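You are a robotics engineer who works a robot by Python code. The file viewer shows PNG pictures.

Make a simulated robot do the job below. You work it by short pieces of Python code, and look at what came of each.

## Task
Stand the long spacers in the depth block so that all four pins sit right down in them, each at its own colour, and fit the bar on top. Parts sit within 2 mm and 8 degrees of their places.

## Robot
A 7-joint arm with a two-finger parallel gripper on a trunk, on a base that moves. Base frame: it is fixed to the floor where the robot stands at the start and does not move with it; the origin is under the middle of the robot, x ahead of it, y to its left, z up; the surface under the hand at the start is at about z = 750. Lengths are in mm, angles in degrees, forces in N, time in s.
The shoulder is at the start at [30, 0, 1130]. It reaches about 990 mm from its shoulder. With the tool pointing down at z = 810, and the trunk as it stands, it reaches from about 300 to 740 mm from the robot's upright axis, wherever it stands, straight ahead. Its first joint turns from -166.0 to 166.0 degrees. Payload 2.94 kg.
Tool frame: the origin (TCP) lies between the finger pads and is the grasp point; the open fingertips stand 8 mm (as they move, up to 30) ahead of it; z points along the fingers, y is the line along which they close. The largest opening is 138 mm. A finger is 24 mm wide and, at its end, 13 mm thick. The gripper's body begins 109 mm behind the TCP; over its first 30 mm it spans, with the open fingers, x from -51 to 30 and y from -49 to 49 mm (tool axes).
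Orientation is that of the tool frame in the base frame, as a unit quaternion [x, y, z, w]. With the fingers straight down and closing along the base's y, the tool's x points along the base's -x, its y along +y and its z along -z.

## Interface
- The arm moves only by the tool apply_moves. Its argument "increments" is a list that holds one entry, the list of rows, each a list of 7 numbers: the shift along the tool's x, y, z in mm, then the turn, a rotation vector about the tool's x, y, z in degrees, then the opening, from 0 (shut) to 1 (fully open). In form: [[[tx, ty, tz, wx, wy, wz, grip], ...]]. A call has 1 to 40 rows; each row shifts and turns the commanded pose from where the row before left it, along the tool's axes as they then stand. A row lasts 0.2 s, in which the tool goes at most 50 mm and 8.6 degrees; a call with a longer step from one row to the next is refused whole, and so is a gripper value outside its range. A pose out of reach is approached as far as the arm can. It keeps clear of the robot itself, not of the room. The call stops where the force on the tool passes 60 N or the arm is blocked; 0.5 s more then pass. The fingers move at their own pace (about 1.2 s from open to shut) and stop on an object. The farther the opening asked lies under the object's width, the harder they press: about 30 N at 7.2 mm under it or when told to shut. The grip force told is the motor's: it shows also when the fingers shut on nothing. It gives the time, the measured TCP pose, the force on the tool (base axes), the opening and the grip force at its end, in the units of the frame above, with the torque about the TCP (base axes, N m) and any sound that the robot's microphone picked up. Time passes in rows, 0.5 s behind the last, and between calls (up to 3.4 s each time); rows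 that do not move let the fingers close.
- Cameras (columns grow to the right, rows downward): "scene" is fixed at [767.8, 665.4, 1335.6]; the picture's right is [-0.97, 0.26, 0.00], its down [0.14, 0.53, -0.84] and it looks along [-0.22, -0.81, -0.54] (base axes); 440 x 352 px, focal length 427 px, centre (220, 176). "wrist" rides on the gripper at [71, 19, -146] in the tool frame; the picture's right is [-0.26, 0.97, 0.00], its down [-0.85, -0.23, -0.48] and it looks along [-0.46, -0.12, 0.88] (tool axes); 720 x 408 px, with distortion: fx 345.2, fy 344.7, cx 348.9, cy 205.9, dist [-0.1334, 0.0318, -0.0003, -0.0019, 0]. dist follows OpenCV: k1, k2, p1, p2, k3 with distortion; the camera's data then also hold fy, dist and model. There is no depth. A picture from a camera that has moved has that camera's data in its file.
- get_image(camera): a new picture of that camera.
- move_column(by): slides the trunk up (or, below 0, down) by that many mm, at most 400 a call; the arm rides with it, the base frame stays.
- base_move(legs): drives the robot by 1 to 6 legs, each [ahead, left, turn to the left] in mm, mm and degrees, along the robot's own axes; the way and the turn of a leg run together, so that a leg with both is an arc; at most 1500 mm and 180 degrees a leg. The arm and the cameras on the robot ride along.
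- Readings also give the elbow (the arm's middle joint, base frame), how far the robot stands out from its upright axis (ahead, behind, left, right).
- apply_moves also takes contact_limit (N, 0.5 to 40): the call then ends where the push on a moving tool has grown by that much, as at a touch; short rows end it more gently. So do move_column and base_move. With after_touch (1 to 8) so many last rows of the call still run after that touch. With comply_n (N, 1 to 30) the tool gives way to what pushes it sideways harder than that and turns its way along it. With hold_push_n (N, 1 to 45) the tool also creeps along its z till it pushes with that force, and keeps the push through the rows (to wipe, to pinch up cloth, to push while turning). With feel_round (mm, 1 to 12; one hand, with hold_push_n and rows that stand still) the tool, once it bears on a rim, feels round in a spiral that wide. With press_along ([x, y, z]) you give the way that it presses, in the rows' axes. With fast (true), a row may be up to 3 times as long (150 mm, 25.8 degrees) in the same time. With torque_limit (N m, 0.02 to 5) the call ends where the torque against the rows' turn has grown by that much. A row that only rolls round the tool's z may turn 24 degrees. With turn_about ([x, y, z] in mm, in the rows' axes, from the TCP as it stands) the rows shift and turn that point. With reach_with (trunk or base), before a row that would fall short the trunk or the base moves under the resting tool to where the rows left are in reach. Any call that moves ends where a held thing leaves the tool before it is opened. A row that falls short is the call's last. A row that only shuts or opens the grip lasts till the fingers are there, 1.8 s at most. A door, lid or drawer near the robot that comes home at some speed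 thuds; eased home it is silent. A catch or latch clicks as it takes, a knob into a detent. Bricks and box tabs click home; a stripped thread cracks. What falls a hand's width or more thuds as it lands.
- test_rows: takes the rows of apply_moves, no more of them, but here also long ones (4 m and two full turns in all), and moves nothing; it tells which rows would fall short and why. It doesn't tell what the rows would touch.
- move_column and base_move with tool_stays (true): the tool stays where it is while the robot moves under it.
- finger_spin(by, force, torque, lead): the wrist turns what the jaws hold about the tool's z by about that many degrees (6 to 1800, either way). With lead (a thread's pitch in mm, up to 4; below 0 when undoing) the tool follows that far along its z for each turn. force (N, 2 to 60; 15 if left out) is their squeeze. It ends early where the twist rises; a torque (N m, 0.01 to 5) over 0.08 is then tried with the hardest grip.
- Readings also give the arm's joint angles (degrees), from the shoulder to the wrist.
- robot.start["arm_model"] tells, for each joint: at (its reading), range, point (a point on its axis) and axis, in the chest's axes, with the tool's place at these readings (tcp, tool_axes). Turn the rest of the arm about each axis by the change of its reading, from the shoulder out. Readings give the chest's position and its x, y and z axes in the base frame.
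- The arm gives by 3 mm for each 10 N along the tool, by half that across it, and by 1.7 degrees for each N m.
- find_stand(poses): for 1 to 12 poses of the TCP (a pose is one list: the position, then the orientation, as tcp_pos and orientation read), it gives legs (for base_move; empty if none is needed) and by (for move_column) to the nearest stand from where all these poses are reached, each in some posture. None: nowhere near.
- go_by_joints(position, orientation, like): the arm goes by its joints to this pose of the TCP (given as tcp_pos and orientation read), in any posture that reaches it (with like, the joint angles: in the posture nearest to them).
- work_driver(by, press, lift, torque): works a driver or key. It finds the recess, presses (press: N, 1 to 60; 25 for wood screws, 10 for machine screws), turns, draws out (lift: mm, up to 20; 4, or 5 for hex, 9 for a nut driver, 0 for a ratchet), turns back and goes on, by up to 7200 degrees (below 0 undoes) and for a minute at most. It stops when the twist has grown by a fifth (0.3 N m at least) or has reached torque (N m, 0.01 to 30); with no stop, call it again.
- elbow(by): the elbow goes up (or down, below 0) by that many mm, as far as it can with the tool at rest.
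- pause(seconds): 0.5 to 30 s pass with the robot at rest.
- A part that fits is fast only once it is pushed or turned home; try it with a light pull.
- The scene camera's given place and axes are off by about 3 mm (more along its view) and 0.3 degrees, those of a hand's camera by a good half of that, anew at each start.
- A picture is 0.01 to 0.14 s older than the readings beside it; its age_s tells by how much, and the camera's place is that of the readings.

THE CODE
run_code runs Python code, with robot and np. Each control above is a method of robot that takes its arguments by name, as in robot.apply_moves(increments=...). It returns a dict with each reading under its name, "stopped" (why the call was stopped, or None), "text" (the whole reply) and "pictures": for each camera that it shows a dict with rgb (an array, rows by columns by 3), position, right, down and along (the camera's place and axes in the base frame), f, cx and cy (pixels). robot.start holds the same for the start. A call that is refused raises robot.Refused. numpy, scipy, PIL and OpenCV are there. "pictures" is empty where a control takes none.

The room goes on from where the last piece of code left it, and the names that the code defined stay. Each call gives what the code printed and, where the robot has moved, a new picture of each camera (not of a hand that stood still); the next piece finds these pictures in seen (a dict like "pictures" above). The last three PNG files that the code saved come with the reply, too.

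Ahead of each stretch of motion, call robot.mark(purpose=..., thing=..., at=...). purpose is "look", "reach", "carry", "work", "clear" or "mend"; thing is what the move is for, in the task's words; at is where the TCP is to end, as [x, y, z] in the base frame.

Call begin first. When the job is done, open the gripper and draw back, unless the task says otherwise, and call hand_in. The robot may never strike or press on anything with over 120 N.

Request:
begin()

```text
The code runs in /workdir/runs/start0.
clock: 0.0
tcp_pos: [415.4, -124.6, 1111.1]
orientation: [0.0, 1.0, 0.0, 0.0]
wrist_force: [0.2, -0.1, 0.1]
wrist_torque: [-0.02, -0.03, -0.01]
width: 137.9
finger_force: 0.0
joint angles: [17.6, 5.3, -0.4, 107.1, 0.0, 67.7, -18.0]
elbow: [95.6, -18.3, 1485.6]
trunk travel left (down, up): [-350.0, 104.0]
robot x, y, heading: [-1.2, -0.2, 0.1]
stands out: [465.0, 283.0, 283.0, 283.0]
chest position: [0.9, -0.0, 1128.9]
chest axes: [[1.0, 0.0, 0.0], [0.0, 1.0, 0.0], [0.0, 0.0, 1.0]]
at 0 s; pictures: scene, wrist
```

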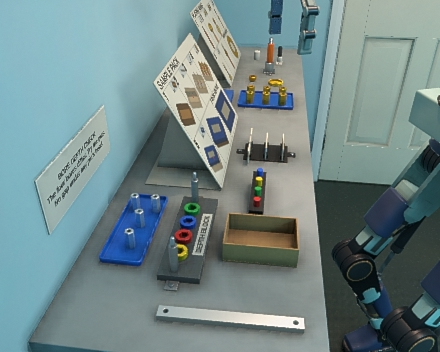

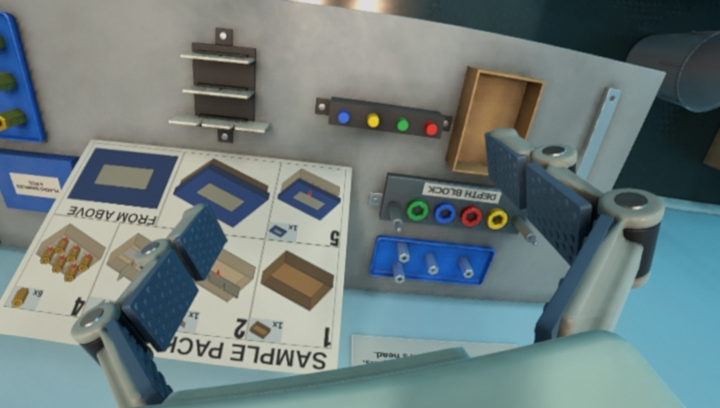

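```python
import cv2, json
from PIL import Image
print(robot.start.keys())
for k,v in robot.start['pictures'].items():
    print(k,{a:(b if a!='rgb' else b.shape) for a,b in v.items()})
print(robot.start['arm_model'])
def crop(p,box,s,name):
    im=Image.fromarray(p['rgb'] if isinstance(p,dict) else p).crop(box)
    im=im.resize((int(im.width*s),int(im.height*s)),Image.BICUBIC); im.save(name)
P0=robot.start['pictures']
crop(P0['scene'],(20,90,340,352),4,'a.png')
crop(P0['wrist'],(300,50,660,310),4,'b.png')
```

```text
dict_keys(['stopped', 'text', 'clock', 'tcp_pos', 'orientation', 'wrist_force', 'wrist_torque', 'width', 'finger_force', 'joint angles', 'elbow', 'trunk travel left (down, up)', 'robot x, y, heading', 'stands out', 'chest position', 'chest axes', 'pictures', 'arm_model'])
scene {'position': array([ 767.8,  665.4, 1335.6]), 'right': array([-0.9662,  0.258 ,  0.    ]), 'down': array([ 0.1402,  0.5251, -0.8394]), 'along': array([-0.2165, -0.811 , -0.5435]), 'f': 427.1, 'cx': 220.0, 'cy': 176.0, 'age_s': 0.032, 'rgb': (352, 440, 3)}
wrist {'position': array([ 342.9, -104.8, 1256.7]), 'right': array([ 2.631e-01,  9.648e-01, -1.000e-04]), 'down': array([ 0.8481, -0.2313,  0.4767]), 'along': array([ 0.4599, -0.1256, -0.879 ]), 'f': 345.2, 'cx': 348.9, 'cy': 205.9, 'fy': 344.7, 'dist': array([-0.1334,  0.0318, -0.0003, -0.0019,  0.    ]), 'model': 'radial', 'age_s': 0.032, 'rgb': (408, 720, 3)}
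{'at': [17.6, 5.26, -0.4, 107.06, 0.04, 67.68, -18.02], 'range': [[-164.0, 164.0], [-84.0, 118.0], [-147.0, 147.0], [2.0, 147.0], [-164.0, 164.0], [-115.0, 115.0], [-172.0, 172.0]], 'point': [[30.0, 0.0, -140.0], [30.0, 0.0, 0.0], [39.5, -3.0, 107.5], [93.9, -20.5, 355.3], [204.8, -56.6, 344.4], [414.1, -124.6, 254.0], [414.1, -124.6, 184.0]], 'axis': [[0.0, 0.0, -1.0], [0.3024, 0.9532, 0.0], [0.0875, -0.0277, 0.9958], [0.309, 0.9511, -0.0006], [0.8797, -0.2861, -0.3799], [0.3093, 0.951, 0.0], [0.0, 0.0, -1.0]], 'slides': [False, False, False, False, False, False, False], 'tcp': [414.1, -124.6, -18.0], 'tool_axes': [[-1.0, -0.0001, 0.0], [-0.0001, 1.0, 0.0], [0.0, 0.0, -1.0]]}
at 0 s; pictures: a.png, b.png
```

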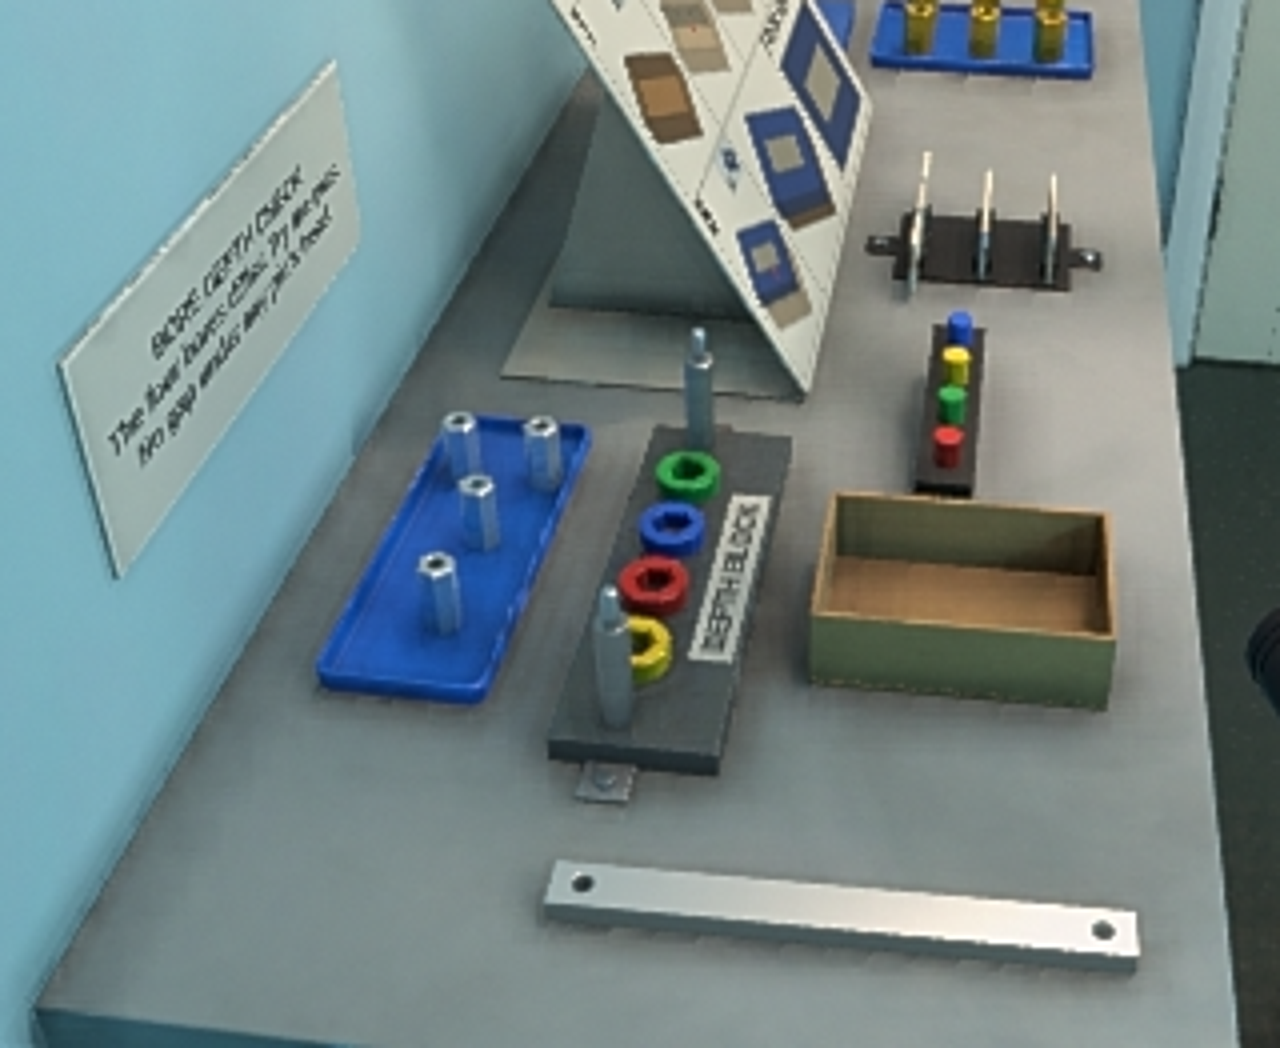

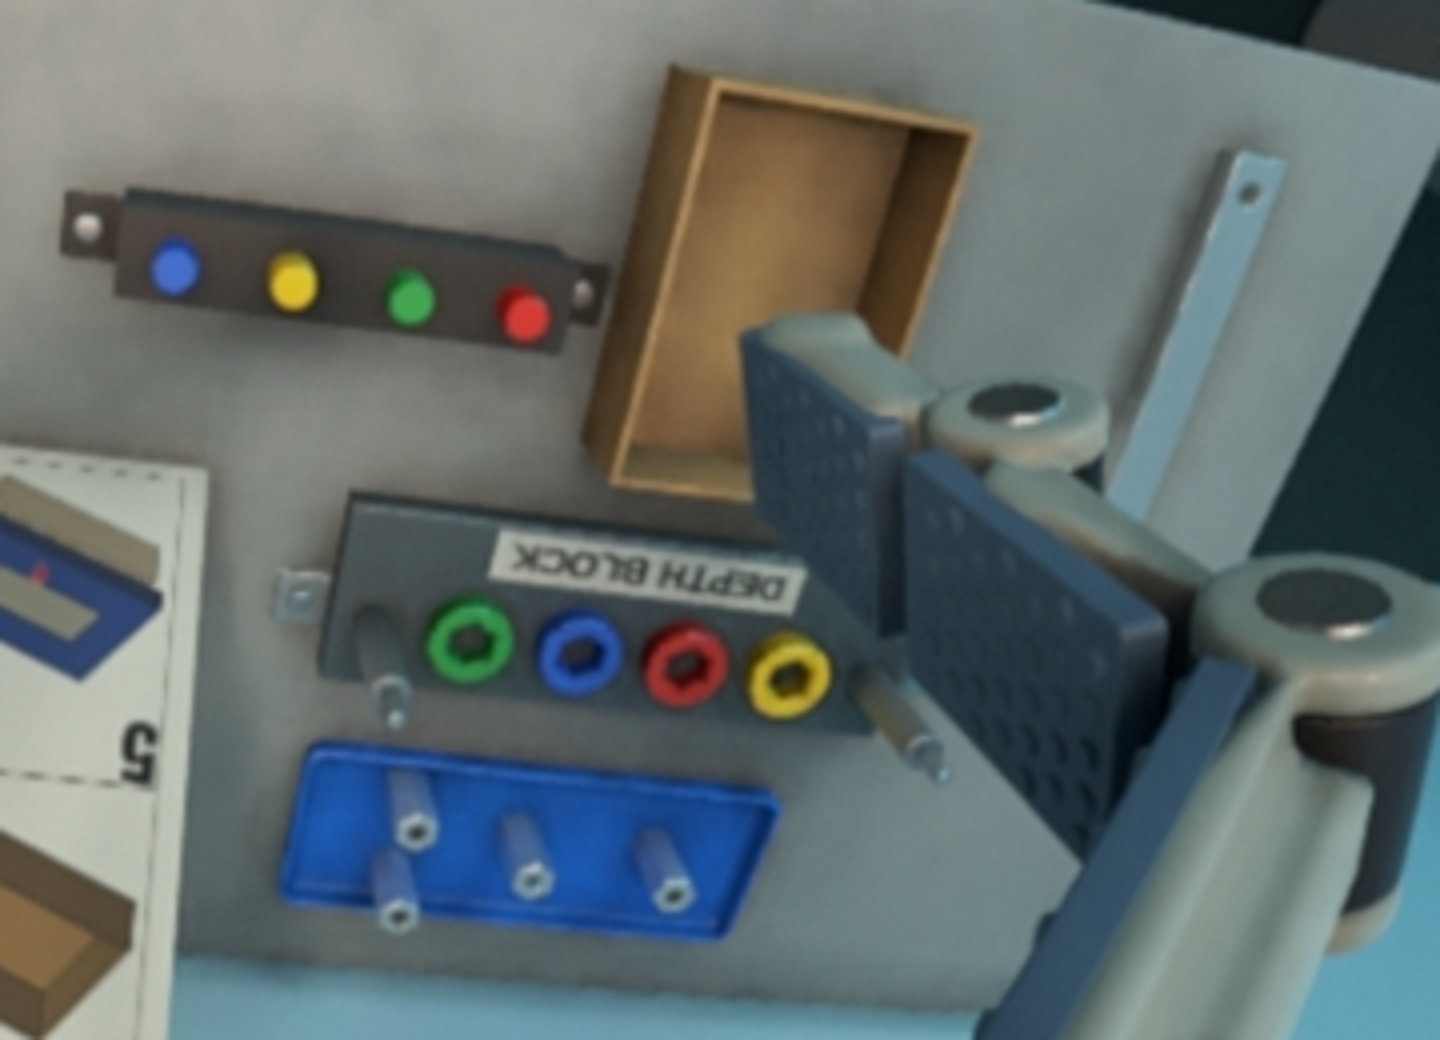

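```python
from scipy.spatial.transform import Rotation as Rot
def ray(p,u,v):
    if 'dist' in p and p.get('dist') is not None:
        K=np.array([[p['f'],0,p['cx']],[0,p.get('fy',p['f']),p['cy']],[0,0,1]])
        x,y=cv2.undistortPointsIter(np.array([[[u,v]]],float),K,np.array(p['dist']),None,None,(3,100,1e-9))[0,0]
    else:
        x,y=(u-p['cx'])/p['f'],(v-p['cy'])/p['f']
    d=x*np.array(p['right'])+y*np.array(p['down'])+np.array(p['along'])
    return np.array(p['position'],float),d/np.linalg.norm(d)
def proj(p,X):
    X=np.asarray(X,float); d=X-np.array(p['position'])
    x=d@np.array(p['right']);y=d@np.array(p['down']);z=d@np.array(p['along'])
    x=x/z;y=y/z
    if 'dist' in p:
        k1,k2,p1,p2,k3=p['dist'];r2=x*x+y*y;f=1+k1*r2+k2*r2*r2+k3*r2**3
        x,y=x*f+2*p1*x*y+p2*(r2+2*x*x),y*f+p1*(r2+2*y*y)+2*p2*x*y
    return np.stack([p['cx']+p['f']*x,p['cy']+p.get('fy',p['f'])*y],-1)
def onz(p,u,v,z):
    o,d=ray(p,u,v);return o+d*(z-o[2])/d[2]
def tri(obs):
    A=np.zeros((3,3));b=np.zeros(3);rs=[]
    for p,u,v in obs:
        o,d=ray(p,u,v);M=np.eye(3)-np.outer(d,d);A+=M;b+=M@o;rs.append((o,M))
    X=np.linalg.solve(A,b)
    return X,[round(float(np.linalg.norm(M@(X-o))),2) for o,M in rs]
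np.set_printoptions(precision=2,suppress=True)
S=lambda x,y:(P0['scene'],20+(x+.5)/4-.5,90+(y+.5)/4-.5)
W=lambda x,y:(P0['wrist'],300+(x+.5)/4-.5,50+(y+.5)/4-.5)
pts={'sA':((541,426),(415,831)),'sB':((459,421),(398,915)),'sC':((477,485),(533,880)),'sD':((436,563),(674,894)),
'green':((688,470),(469,644)),'blue':((672,522),(579,655)),'red':((654,578),(685,667)),'yellow':((638,642),(790,679)),
'post1':((698,331),(396,719)),'post2':((610,591),(938,774)),'pb':((960,320),(175,270)),'py':((957,357),(294,286)),'pg':((952,396),(411,301)),'pr':((948,437),(525,317)),
'barh':((1103,930),(1249,193)),'boxc':((834,494),(614,482)),'boxc2':((1111,512),(716,82)),'boxc3':((1113,637),(975,127)),'blockc':((792,437),(353,499))}
for k,(a,b) in pts.items(): print(k,*tri([S(*a),W(*b)]))
print(onz(*S(583,883),760))
src=np.float32([[20+58/4,90+360/4],[20+334/4,90+60/4],[20+359/4,90+248/4],[20+117/4,90+577/4]])
H=cv2.getPerspectiveTransform(src,np.float32([[0,0],[1000,0],[1000,400],[0,400]]))
Image.fromarray(cv2.warpPerspective(P0['scene']['rgb'],H,(1000,400),flags=cv2.INTER_CUBIC)).save('a.png')
```

```text
sA [ 708.71 -109.09  788.18] [0.54, 0.54]
sB [ 751.84 -124.8   788.66] [0.5, 0.5]
sC [748.34 -63.98 788.97] [0.35, 0.35]
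sD [773.94  -4.19 790.01] [0.88, 0.88]
green [634.8  -70.43 771.72] [0.73, 0.73]
blue [651.97 -27.48 772.27] [1.05, 1.05]
red [669.39  14.92 772.97] [1.26, 1.26]
yellow [686.19  58.61 773.59] [0.43, 0.43]
post1 [ 619.39 -106.08  837.06] [0.81, 0.81]
post2 [701.14  92.87 837.48] [0.87, 0.87]
pb [ 452.74 -142.89  794.79] [1.59, 1.59]
py [ 468.15 -105.3   795.04] [1.25, 1.25]
pg [483.74 -68.07 795.23] [1.66, 1.66]
pr [498.92 -31.02 795.94] [1.65, 1.65]
barh [530.35 259.34 758.42] [2.11, 2.11]
boxc [570.21  -7.28 789.86] [0.62, 0.62]
boxc2 [437.39  45.24 791.08] [1.57, 1.57]
boxc3 [473.09 132.11 791.22] [2.72, 2.72]
blockc [ 566.94 -102.85  758.1 ] [1.52, 1.52]
[733.01 181.6  760.  ]
at 0 s; pictures: a.png
```

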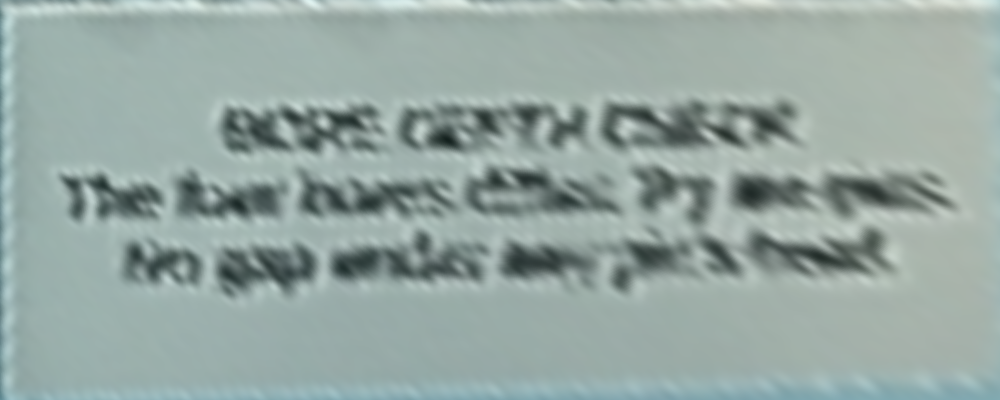

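```python
th=np.radians(-22.3); n0=np.array([np.cos(th),np.sin(th),0]); l0=np.array([-np.sin(th),np.cos(th),0])
NL=lambda X:np.array([X@n0,X@l0,X[2]])
sc=P0['scene'];wr=P0['wrist']
for nm,a in {'edge1':(sc,327,340),'edge2':(sc,311,150),'edge3':(wr,665,72),'edge4':(wr,400,12),'back1':(sc,29,343),'back2':(sc,130,170),'standbase':S(806,398),'standbase2':S(503,376),'standfront':S(872,105)}.items():
    print(nm,NL(onz(*a,750)))
print(NL(tri([(sc,153,68),(wr,336,369)])[0]), tri([(sc,153,68),(wr,336,369)]))
for k,(a,b) in pts.items(): print(k,NL(tri([S(*a),W(*b)])[0]))
def quat(yaw):  # tool down; yaw 0: tool x=-X, y=+Y
    return (Rot.from_euler('z',yaw,degrees=True)*Rot.from_quat([0,1,0,0])).as_quat()
poses=[[774,-4,810,*quat(-22)],[752,-125,810,*quat(-22)],[774,-4,880,*quat(-22)],[752,-125,880,*quat(-22)],[452,-143,815,*quat(-22)],[630,220,780,*quat(-22)]]
print(robot.find_stand(poses=[list(map(float,p)) for p in poses])['text'])
crop(P0['scene'],(200,0,440,352),3,'a.png')
crop(P0['wrist'],(0,0,720,408),2,'b.png')
```

```text
edge1 [344.43 462.23 750.  ]
edge2 [ 339.36 -154.53  750.  ]
edge3 [337.82 521.07 750.  ]
edge4 [330.83  98.43 750.  ]
back1 [809.76 527.74 750.  ]
back2 [807.47  11.45 750.  ]
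standbase [563.51  67.33 750.  ]
standbase2 [750.94  67.59 750.  ]
standfront [ 562.92 -350.95  750.  ]
[ 701.03   58.83 1027.71] (array([ 670.92, -211.58, 1027.71]), [13.97, 13.97])
sA [697.1  168.   788.18]
sB [742.96 169.82 788.66]
sC [716.64 224.77 788.97]
sD [717.65 289.8  790.01]
green [614.05 175.72 771.72]
blue [613.63 221.97 772.27]
red [613.66 267.81 772.97]
yellow [612.63 314.61 773.59]
post1 [613.32 136.89 837.06]
post2 [613.46 351.97 837.48]
pb [473.1   39.59 794.79]
py [473.1   80.22 795.04]
pg [473.39 120.58 795.23]
pr [473.38 160.62 795.94]
barh [392.28 441.19 758.42]
boxc [530.33 209.63 789.86]
boxc2 [387.51 207.82 791.08]
boxc3 [387.58 301.75 791.22]
blockc [563.56 119.97 758.1 ]
legs: [[225.0, 75.0, 0.0], [0.0, 0.0, -15.0]]
by: 0.0
at 0 s; pictures: scene, wrist, a.png, b.png
```

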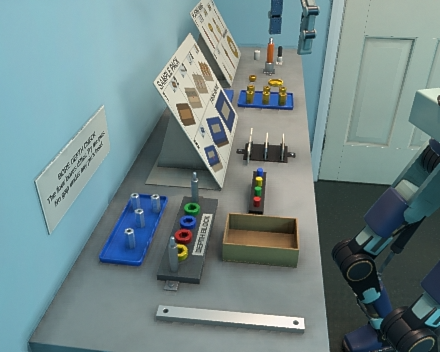

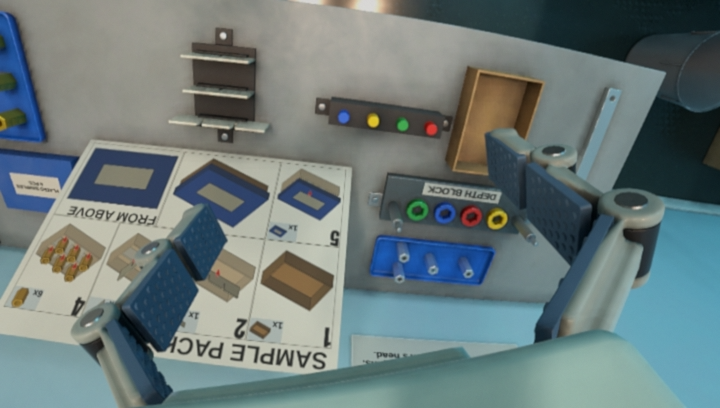

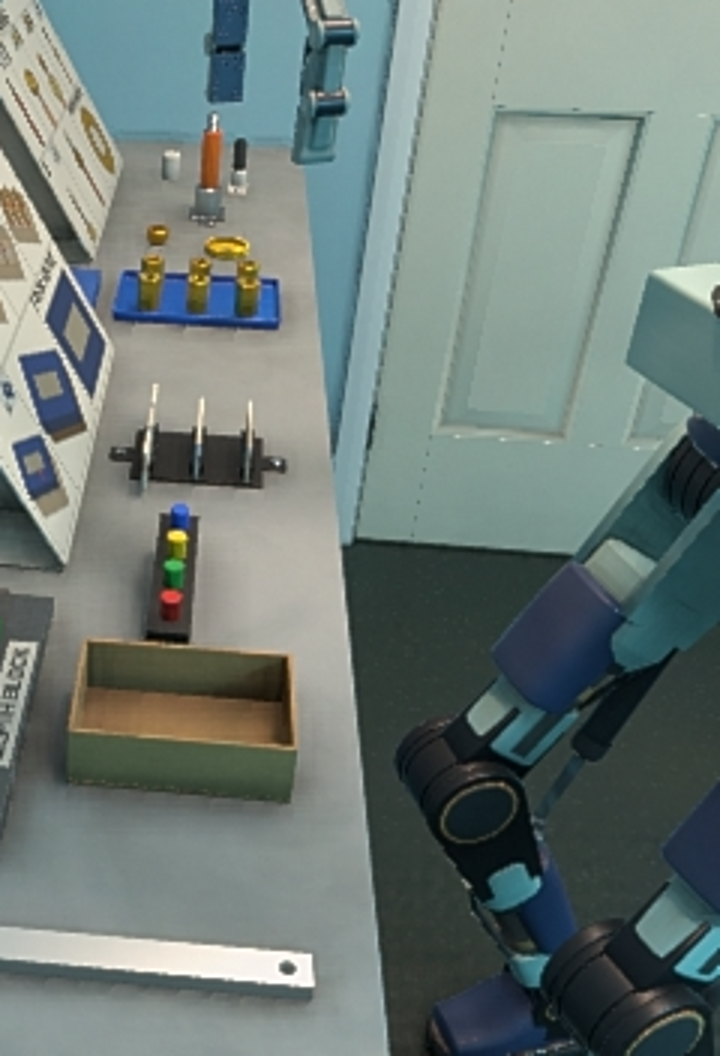

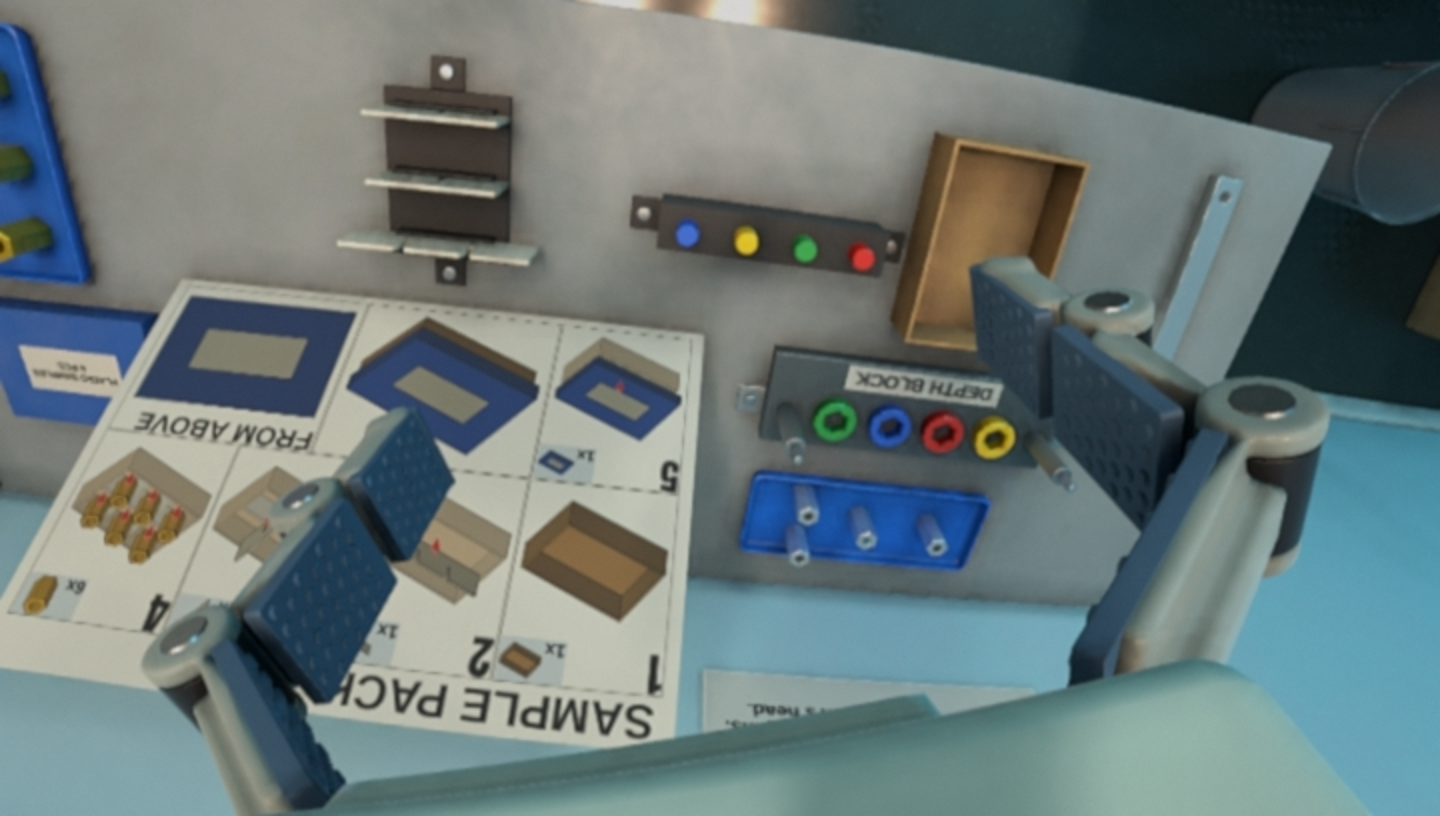

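```python
print('bin',NL(onz(wr,632,62,0)),NL(onz(wr,660,70,300)),NL(onz(wr,700,110,300)))
tgt=35*n0+205*l0-np.array([-1.2,-0.2,0])
w=np.radians(-22.4)
V=np.array([[np.sin(w)/w,-(1-np.cos(w))/w],[(1-np.cos(w))/w,np.sin(w)/w]])
v=np.linalg.solve(V,tgt[:2]);print(v)
assert NL(onz(wr,632,62,0))[1]>600
robot.mark(purpose='reach',thing='pins and spacers (stand square to the bench)',at=[float(x) for x in 450*n0+81*l0+[0,0,1111]])
r=robot.base_move(legs=[[float(v[0]),float(v[1]),-22.4]])
print(r['text'])
```

```text
bin [ 301.28 1086.77    0.  ] [318.53 935.27 300.  ] [ 403.14 1136.86  300.  ]
[ 75.43 196.1 ]
clock: 2.4
tcp_pos: [445.2, -97.6, 1112.0]
orientation: [0.195, 0.981, -0.001, 0.0]
wrist_force: [0.1, -0.8, 0.1]
wrist_torque: [-0.01, 0.02, -0.01]
width: 137.9
finger_force: 0.1
joint angles: [17.6, 5.3, -0.4, 107.1, 0.0, 67.7, -18.0]
elbow: [190.2, 120.4, 1485.4]
trunk travel left (down, up): [-350.0, 104.0]
robot x, y, heading: [113.6, 178.5, -22.7]
stands out: [465.0, 283.0, 283.0, 283.0]
chest position: [112.5, 176.6, 1130.3]
chest axes: [[0.9236, -0.3833, 0.0], [0.3833, 0.9236, 0.0002], [-0.0001, -0.0002, 1.0]]
at 2 s; pictures: scene, wrist
```

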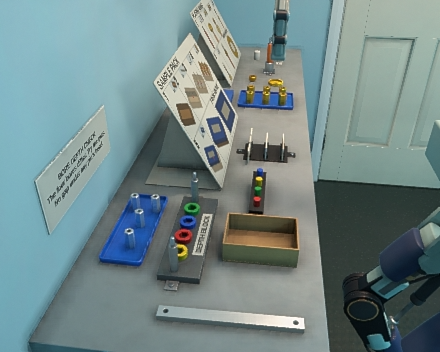

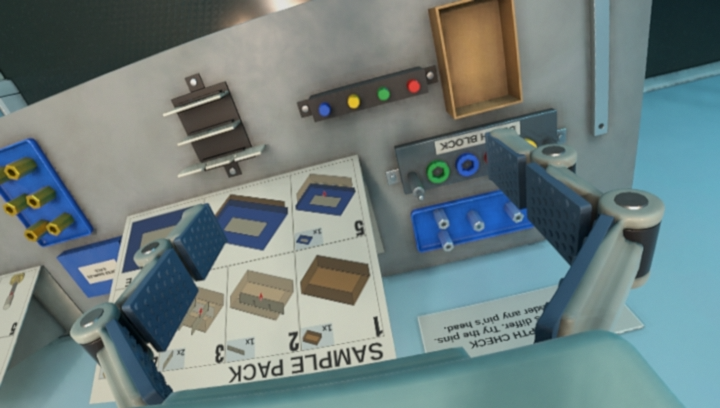

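```python
from scipy.spatial.transform import Slerp
import pickle
LOG=[]   # (name, wrist picture, reading)
last=r
def keep(name,r,p=None):
    if p is None: p=r['pictures']['wrist'] if r['pictures'] and 'wrist' in r['pictures'] else robot.get_image(camera='wrist')['pictures']['wrist']
    LOG.append((name,p,{k:v for k,v in r.items() if k!='pictures'})); return p
LOG.append(('start',P0['wrist'],{k:v for k,v in robot.start.items() if k!='pictures'}))
keep('base',r,seen['wrist'])
B=lambda n,l,z: n*n0+l*l0+np.array([0,0,z],float)
def RY(yaw): return Rot.from_euler('z',yaw,degrees=True)*Rot.from_quat([0,1,0,0])
YAW0=-22.3
def plan(way,g,step=35,rstep=7.5,ease=True,p0=None,R0=None,g0=None,minrows=1):
    """way: list of (pos,Rot); corner-rounded polyline with eased speed -> rows"""
    p0=np.array(last['tcp_pos']) if p0 is None else p0
    R0=Rot.from_quat(last['orientation']) if R0 is None else R0
    Ps=[p0]+[np.array(w[0],float) for w in way]; Rs=[R0]+[w[1] for w in way]
    c=[max(np.linalg.norm(Ps[i+1]-Ps[i])/step,np.degrees((Rs[i].inv()*Rs[i+1]).magnitude())/rstep,1e-3) for i in range(len(way))]
    s=np.r_[0,np.cumsum(c)]
    if ease and s[-1]>1.0:
        N=int(np.ceil(s[-1]+1.3)); N=max(N,minrows)
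        wv=np.ones(N); wv[0]=.5; wv[-1]=.35
        if N>3: wv[-2]=.85
    else:
        N=max(int(np.ceil(s[-1])),minrows); wv=np.ones(N)
    t=np.cumsum(wv)/wv.sum()*s[-1]; t[-1]=s[-1]
    sl=Slerp(s,Rot.concatenate(Rs)); rows=[];pp,RR=p0,R0
    for i,ti in enumerate(t):
        p=np.array([np.interp(ti,s,[q[k] for q in Ps]) for k in range(3)]);R=sl(ti)
        gi=g(ti/s[-1]) if callable(g) else g
        rows.append([*map(float,RR.inv().apply(p-pp)),*map(float,(RR.inv()*R).as_rotvec(degrees=True)),float(gi)]);pp,RR=p,R
    return rows
def show(r):
    R=Rot.from_quat(r['orientation']); z=R.apply([0,0,1]); y=R.apply([0,1,0])
    print('t',r['clock'],'stop',r['stopped'],'NL',NL(np.array(r['tcp_pos'])),'yaw %.2f'%(np.degrees(np.arctan2(y[1],y[0]))-90-YAW0),'tilt',np.degrees(NL(z)[:2]),'F',NL(np.array(r['wrist_force'])),'T',r['wrist_torque'],'w',r['width'],'ff',r['finger_force'])
def run(rows,**kw):
    global last
    r=robot.apply_moves(increments=[rows],**kw); last=r; show(r); return r
def mark(purpose,thing,at): robot.mark(purpose=purpose,thing=thing,at=[float(x) for x in at])
G=lambda mm: mm/138.
for q in [(743,170,798),(743,170,870),(717,290,798)]:
    print(robot.test_rows(increments=[plan([(B(*q),RY(YAW0))],1.0)])['text'])
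tg=B(473.4,160.6,875)
mark('reach','red pin',tg)
r=run(plan([(tg,RY(YAW0))],G(30)))
print(r['text'])
p=keep('above_red',r)
crop(p,(0,0,720,408),2,'a.png')
```

```text
every row is in reach
every row is in reach
every row is in reach
t 4.6 stop None NL [474.3  160.69 873.7 ] yaw -0.30 tilt [0. 0.] F [0.11 0.26 0.4 ] T [-0.02, -0.02, 0.0] w 30.5 ff 0.0
clock: 4.6
tcp_pos: [499.8, -31.3, 873.7]
orientation: [0.196, 0.981, 0.0, 0.0]
wrist_force: [0.2, 0.2, 0.4]
wrist_torque: [-0.02, -0.02, 0.0]
width: 30.5
finger_force: 0.0
joint angles: [7.6, 28.7, 2.0, 120.7, -1.9, 30.7, -4.1]
elbow: [314.1, 65.2, 1428.9]
joints allow a turn about the tool's z of: [230.0, -220.0]
trunk travel left (down, up): [-350.0, 104.0]
robot x, y, heading: [113.8, 178.7, -22.7]
stands out: [489.0, 283.0, 283.0, 283.0]
chest position: [112.9, 177.0, 1130.3]
chest axes: [[0.9236, -0.3835, -0.0001], [0.3835, 0.9236, 0.0], [0.0001, 0.0, 1.0]]
at 5 s; pictures: scene, wrist, a.png
```

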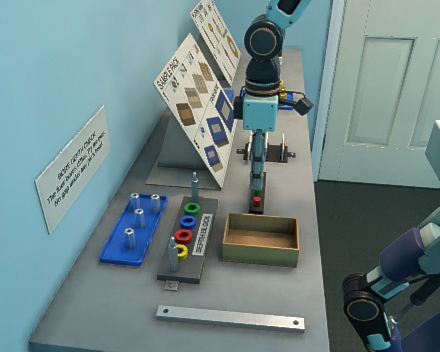

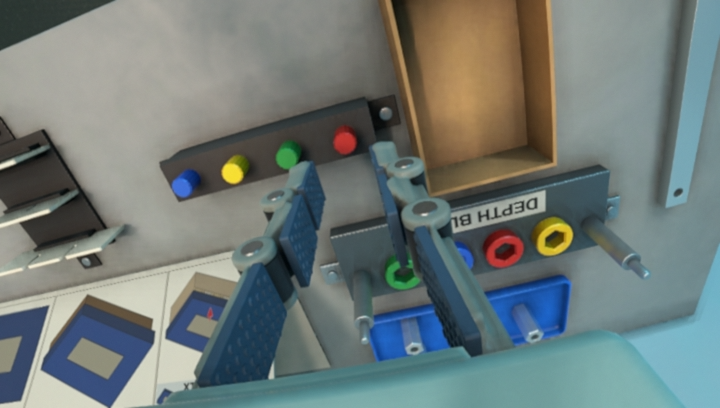

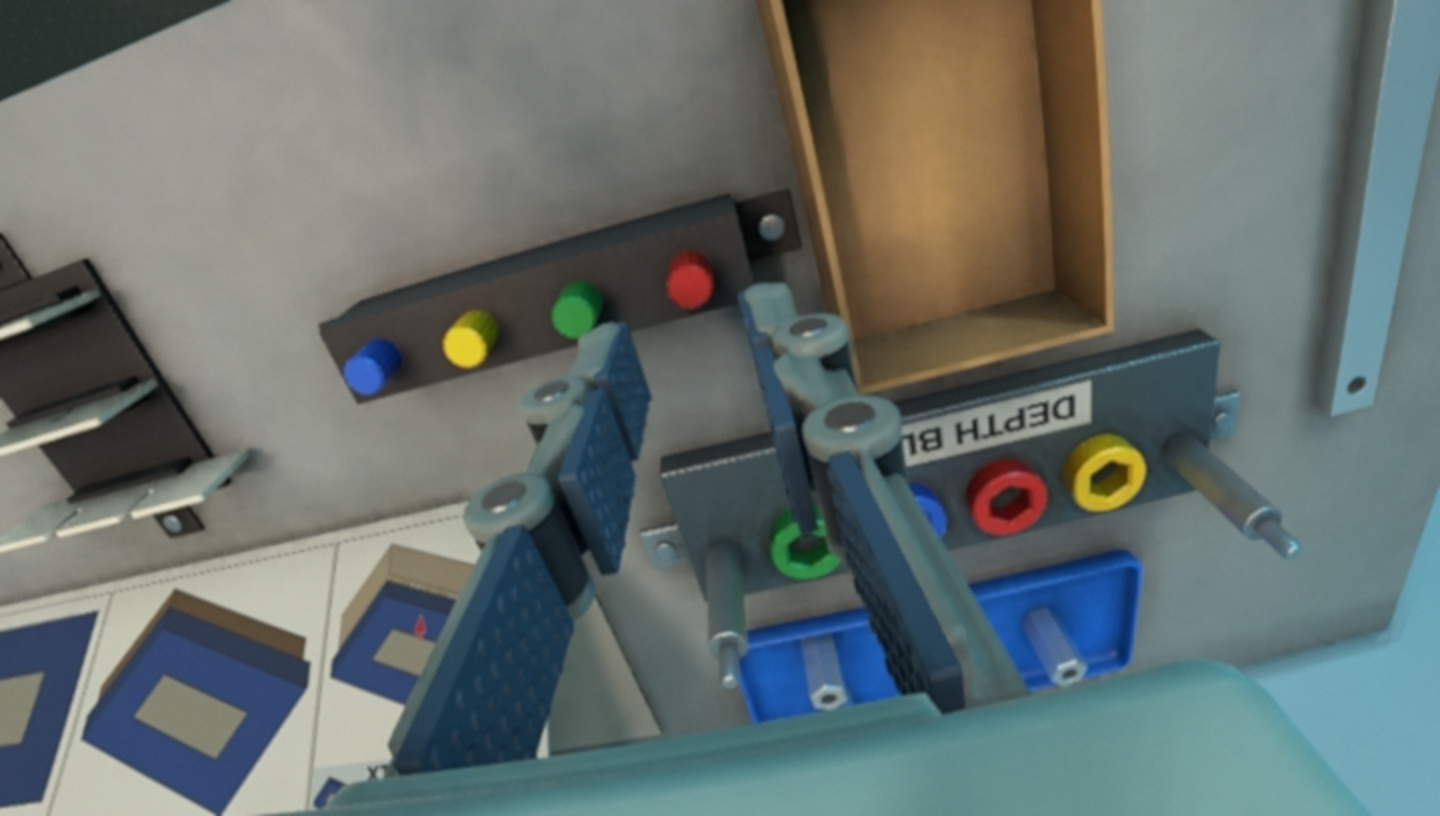

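```python
from PIL import ImageDraw
def zoom(p,box,s,name,pts=None,polys=None,gamma=1.0,grid=10):
    a=p['rgb'] if isinstance(p,dict) else p
    if gamma!=1: a=(255*(a/255.)**gamma).astype(np.uint8)
    im=Image.fromarray(a).crop(box); im=im.resize((int(im.width*s),int(im.height*s)),Image.BICUBIC); d=ImageDraw.Draw(im)
    T=lambda u,v:((u-box[0]+.5)*s,(v-box[1]+.5)*s)
    if grid:
        for u in range(-(-box[0]//grid)*grid,box[2],grid):
            x,_=T(u,0); d.line([(x,0),(x,8)],fill='white'); d.text((x+2,8),str(u),fill='white')
        for v in range(-(-box[1]//grid)*grid,box[3],grid):
            _,y=T(0,v); d.line([(0,y),(8,y)],fill='white'); d.text((10,y-5),str(v),fill='white')
    for q in (pts if pts is not None else []):
        x,y=T(*q); d.line([(x-4,y),(x+4,y)],fill='magenta'); d.line([(x,y-4),(x,y+4)],fill='magenta')
    for q in (polys or []):
        d.line([T(*w) for w in q],fill='magenta')
    if name: im.save(name)
    return im
def toolcam(p,r):
    R=Rot.from_quat(r['orientation']);t=np.array(r['tcp_pos']);q=dict(p)
    q['position']=R.inv().apply(np.array(p['position'])-t)
    for k in('right','down','along'): q[k]=R.inv().apply(np.array(p[k]))
    return q
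for nm,pp,rr in LOG:
    q=toolcam(pp,rr);print(nm,q['position'],np.round(q['along']*1000,1),np.round(q['right']*1000,1))
q=toolcam(p,r)
fp=[[x,y,z] for x in(-12,12) for y in(-15.25,15.25) for z in (30,)]
zoom(p,(260,110,440,300),7,'a.png',pts=proj(q,fp))
zoom(p,(150,90,410,210),5,'b.png')
zoom(p,(340,190,670,370),4,'c.png')
```

```text
start [  72.5   19.8 -145.6] [-459.9 -125.6  879. ] [-263.1  964.8    0.1]
base [  70.76   18.89 -144.86] [-457.4 -123.4  880.7] [-264.   964.5   -2. ]
above_red [  71.15   18.7  -144.7 ] [-458.  -124.8  880.1] [-262.2  965.     0.4]
at 5 s; pictures: a.png, b.png, c.png
```

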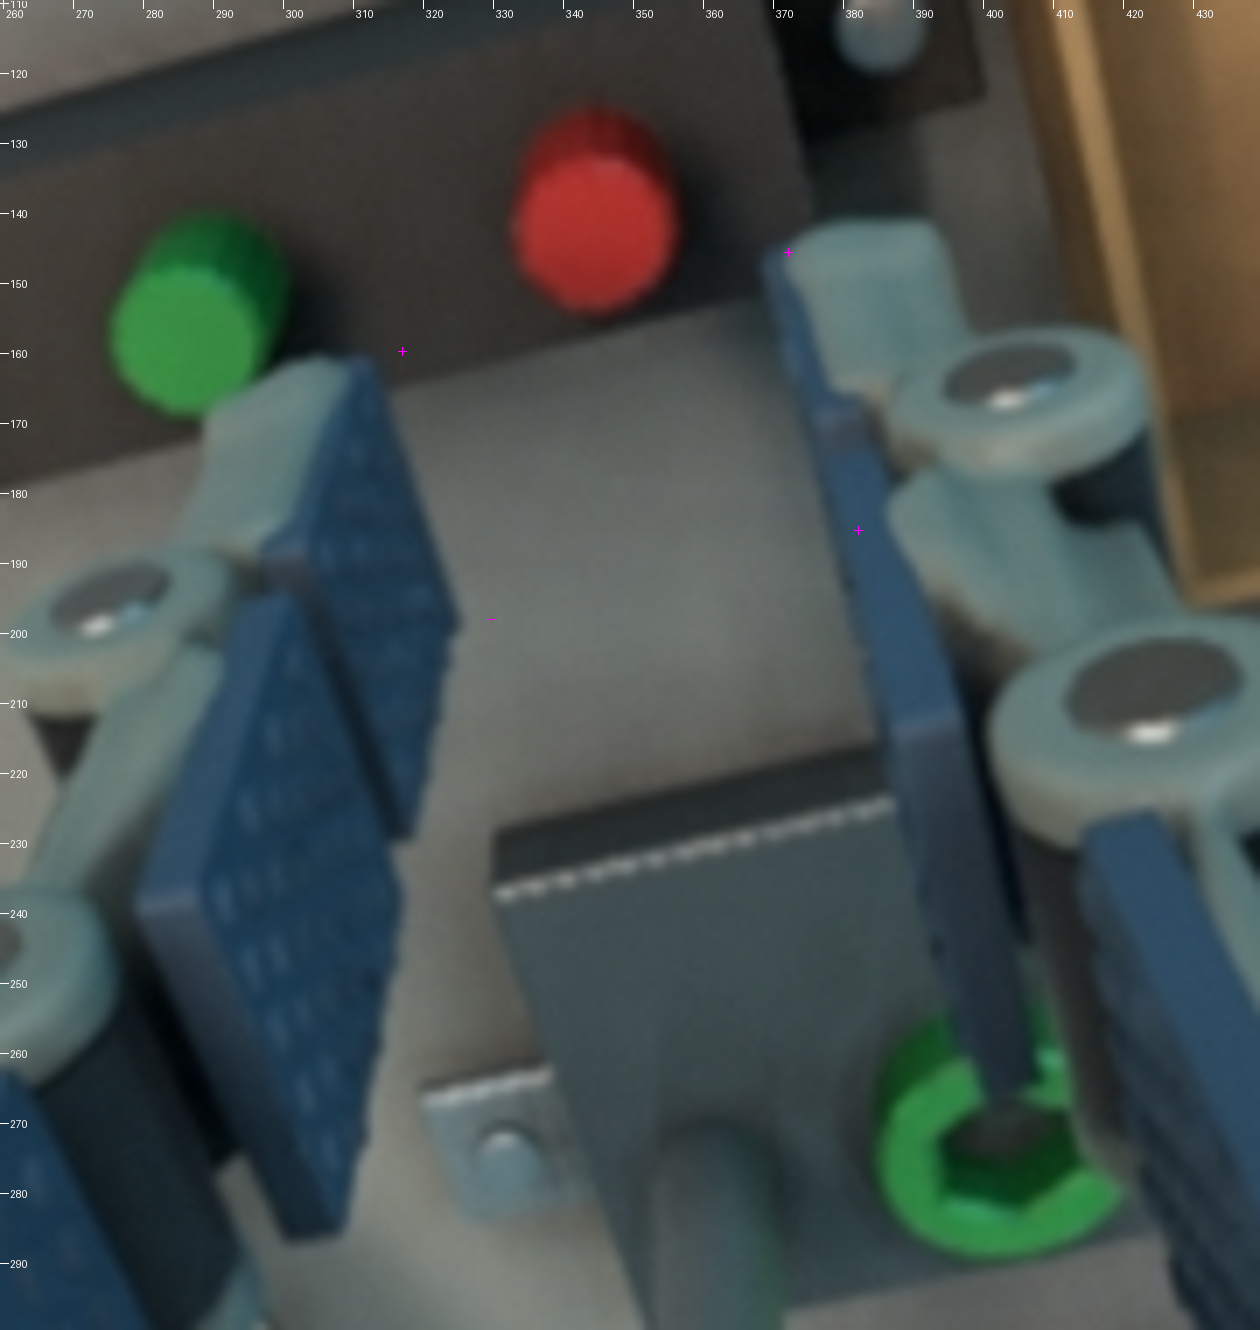

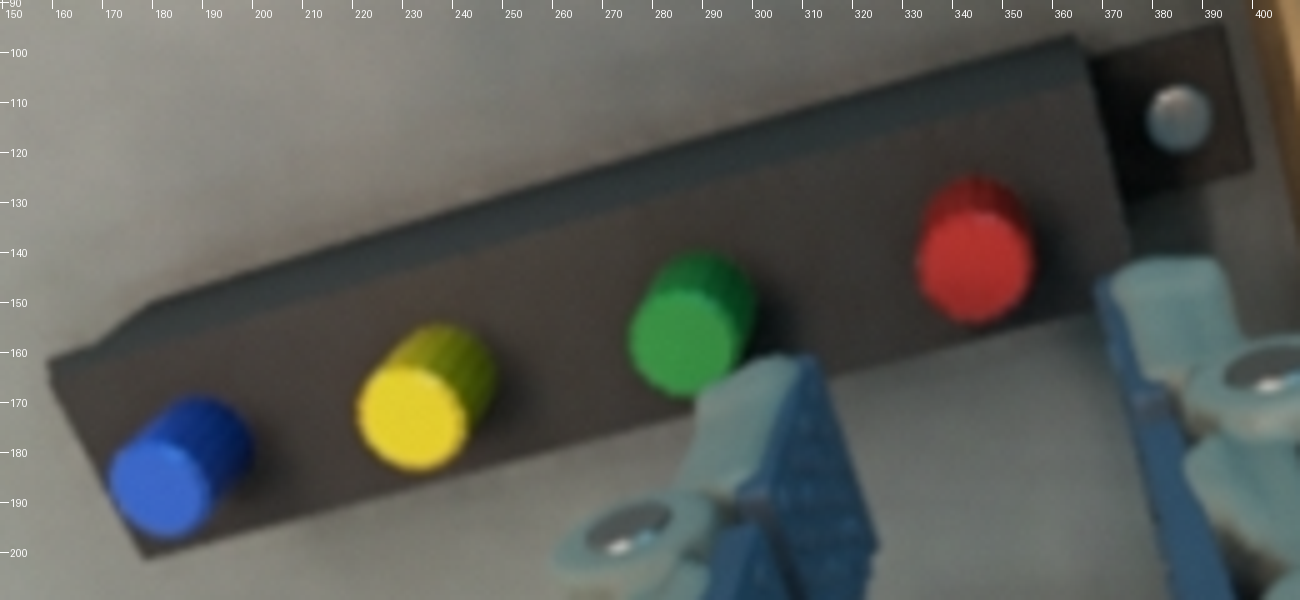

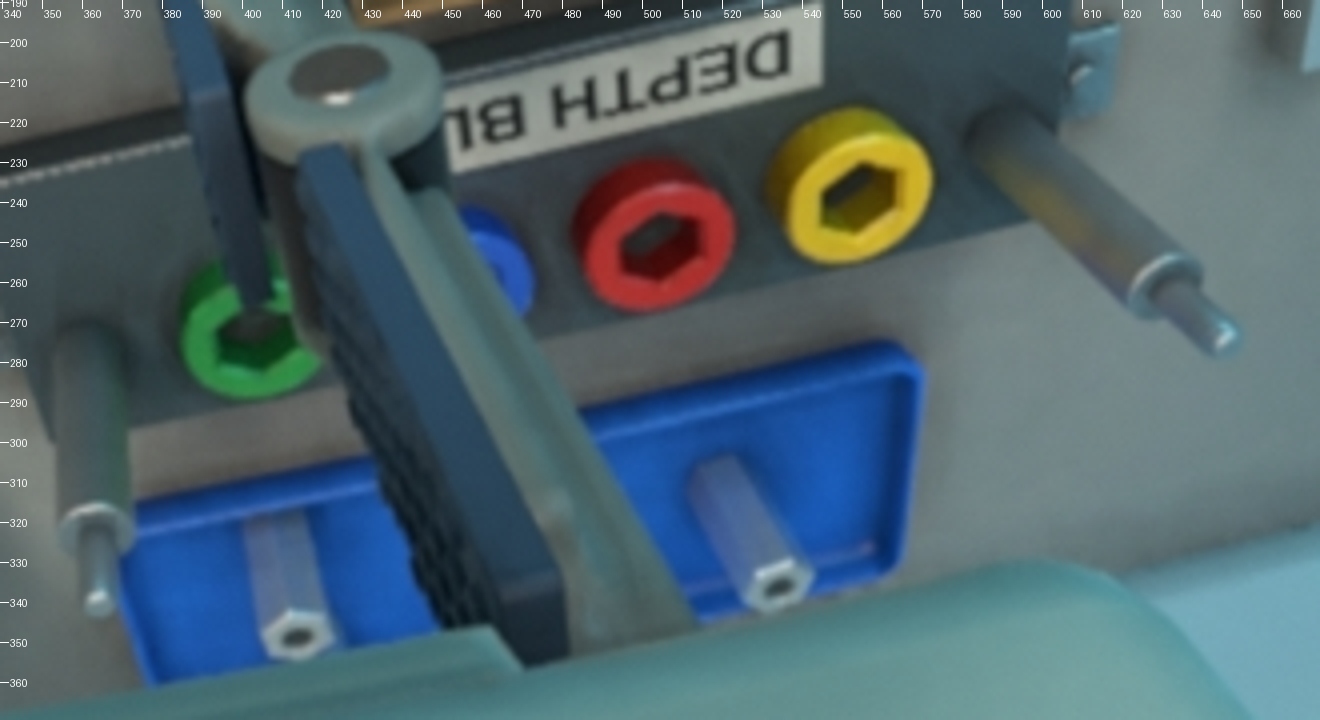

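```python
from scipy import ndimage as ndi, optimize as opt
def samp(img,uv): return ndi.map_coordinates(img,[uv[...,1],uv[...,0]],order=1,mode='nearest')
def up(img,k=4): return cv2.resize(img.astype(np.float32),None,fx=k,fy=k,interpolation=cv2.INTER_CUBIC)
def sampu(U,uv,k=4): return samp(U,(uv+.5)*k-.5)
def circ(c,rad,a): return np.stack([c[0]+rad*np.cos(a),c[1]+rad*np.sin(a),np.full_like(a,c[2])],-1)
def chan(p,kind):
    a=p['rgb'].astype(np.float32);R_,G_,B_=a[...,0],a[...,1],a[...,2]
    return {'red':R_,'green':G_,'blue':B_,'yellow':(R_+G_)/2,'lum':a@np.array([.3,.5,.2],np.float32),'-lum':-a@np.array([.3,.5,.2],np.float32)}[kind]
def fitcirc(p,c,rad,kind,arc=(0,360),fixr=False,rng=3,dpx=0.9):
    U=up(chan(p,kind)); a=np.radians(np.linspace(*arc,72,endpoint=False))+th
    c=np.array(c,float); mmpx=np.linalg.norm(c-p['position'])/p['f']; d=dpx*mmpx
    def sc_(x):
        cc=np.array([x[0],x[1],c[2]]); rr=rad if fixr else x[2]
        g=sampu(U,proj(p,circ(cc,rr-d,a)))-sampu(U,proj(p,circ(cc,rr+d,a)))
        return -np.mean(np.sign(g)*np.sqrt(np.abs(g)+4))
    best=min(((sc_([c[0]+i,c[1]+j,rad]),i,j) for i in np.arange(-rng,rng+.1,.5) for j in np.arange(-rng,rng+.1,.5)))
    x0=np.array([c[0]+best[1],c[1]+best[2],rad])
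    o=opt.minimize(sc_,x0,method='Nelder-Mead',options=dict(initial_simplex=np.vstack([x0,x0+np.eye(3)*.4]),xatol=.005,fatol=1e-4))
    return np.array([o.x[0],o.x[1],c[2]]),(rad if fixr else o.x[2]),-o.fun
OBS={}
guess={'pb':(B(473.1,39.6,795),7.5,'blue'),'py':(B(473.1,80.2,795),7.5,'yellow'),'pg':(B(473.4,120.6,795),7.5,'green'),'pr':(B(473.4,160.6,795),7.5,'red'),
'green':(B(614,175.7,772),15,'green'),'blue':(B(613.6,222,772),15,'blue'),'red':(B(613.6,267.8,772),15,'red'),'yellow':(B(613,314.6,772),15,'yellow')}
vis={0:list(guess),1:['pb','py','pg','pr','green','blue'],2:['pb','py','pg','pr','red','yellow','green']}
for i in vis:
    for k in vis[i]:
        c,rr,s_=fitcirc(LOG[i][1],*guess[k],rng=4); OBS[(i,k)]=proj(LOG[i][1],c)
        print(i,k,NL(c),round(rr,2),round(s_,1))
for k in guess:
    X,e=tri([(LOG[i][1],*OBS[(i,k)]) for i in vis if (i,k) in OBS]); print(k,NL(X),e)
zoom(LOG[1][1],(470,115,590,225),8,'a.png',gamma=.8)
zoom(LOG[1][1],(150,190,250,300),8,'b.png',gamma=.8)
```

```text
0 pb [471.49  39.59 795.  ] 7.49 9.0
0 py [471.89  80.31 795.  ] 7.64 9.9
0 pg [471.99 121.04 795.  ] 7.37 8.3
0 pr [472.23 161.69 795.  ] 7.58 9.1
0 green [612.7  176.24 772.  ] 17.19 7.4
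0 blue [612.84 222.83 772.  ] 17.29 7.9
0 red [613.37 269.17 772.  ] 17.31 8.0
0 yellow [613.71 315.69 772.  ] 17.45 9.2
1 pb [468.87  38.49 795.  ] 7.41 8.7
1 py [469.12  78.9  795.  ] 7.63 9.9
1 pg [469.66 119.72 795.  ] 7.3 8.2
1 pr [469.6 160.6 795. ] 7.37 9.3
1 green [610.   175.63 772.  ] 17.1 7.5
1 blue [610.25 222.02 772.  ] 17.23 8.2
2 pb [471.38  33.12 795.  ] 7.66 8.2
2 py [471.76  74.5  795.  ] 7.75 9.5
2 pg [471.41 115.69 795.  ] 7.3 6.4
2 pr [472.09 157.51 795.  ] 7.58 7.7
2 red [614.15 267.43 772.  ] 17.43 7.9
2 yellow [614.31 314.38 772.  ] 17.42 9.0
2 green [616.61 171.91 772.  ] 14.94 4.8
pb [468.08  39.63 805.02] [0.94, 1.18, 0.27]
py [468.29  79.32 805.49] [0.98, 1.23, 0.29]
pg [468.14 118.98 806.5 ] [1.0, 0.79, 0.22]
pr [468.3  158.67 806.95] [1.01, 1.1, 0.12]
green [604.14 172.54 786.38] [1.13, 1.26, 0.17]
blue [606.8  219.33 781.41] [1.05, 1.05]
red [610.59 266.3  776.69] [0.55, 0.55]
yellow [611.8  313.18 775.29] [0.52, 0.52]
at 5 s; pictures: a.png, b.png
```

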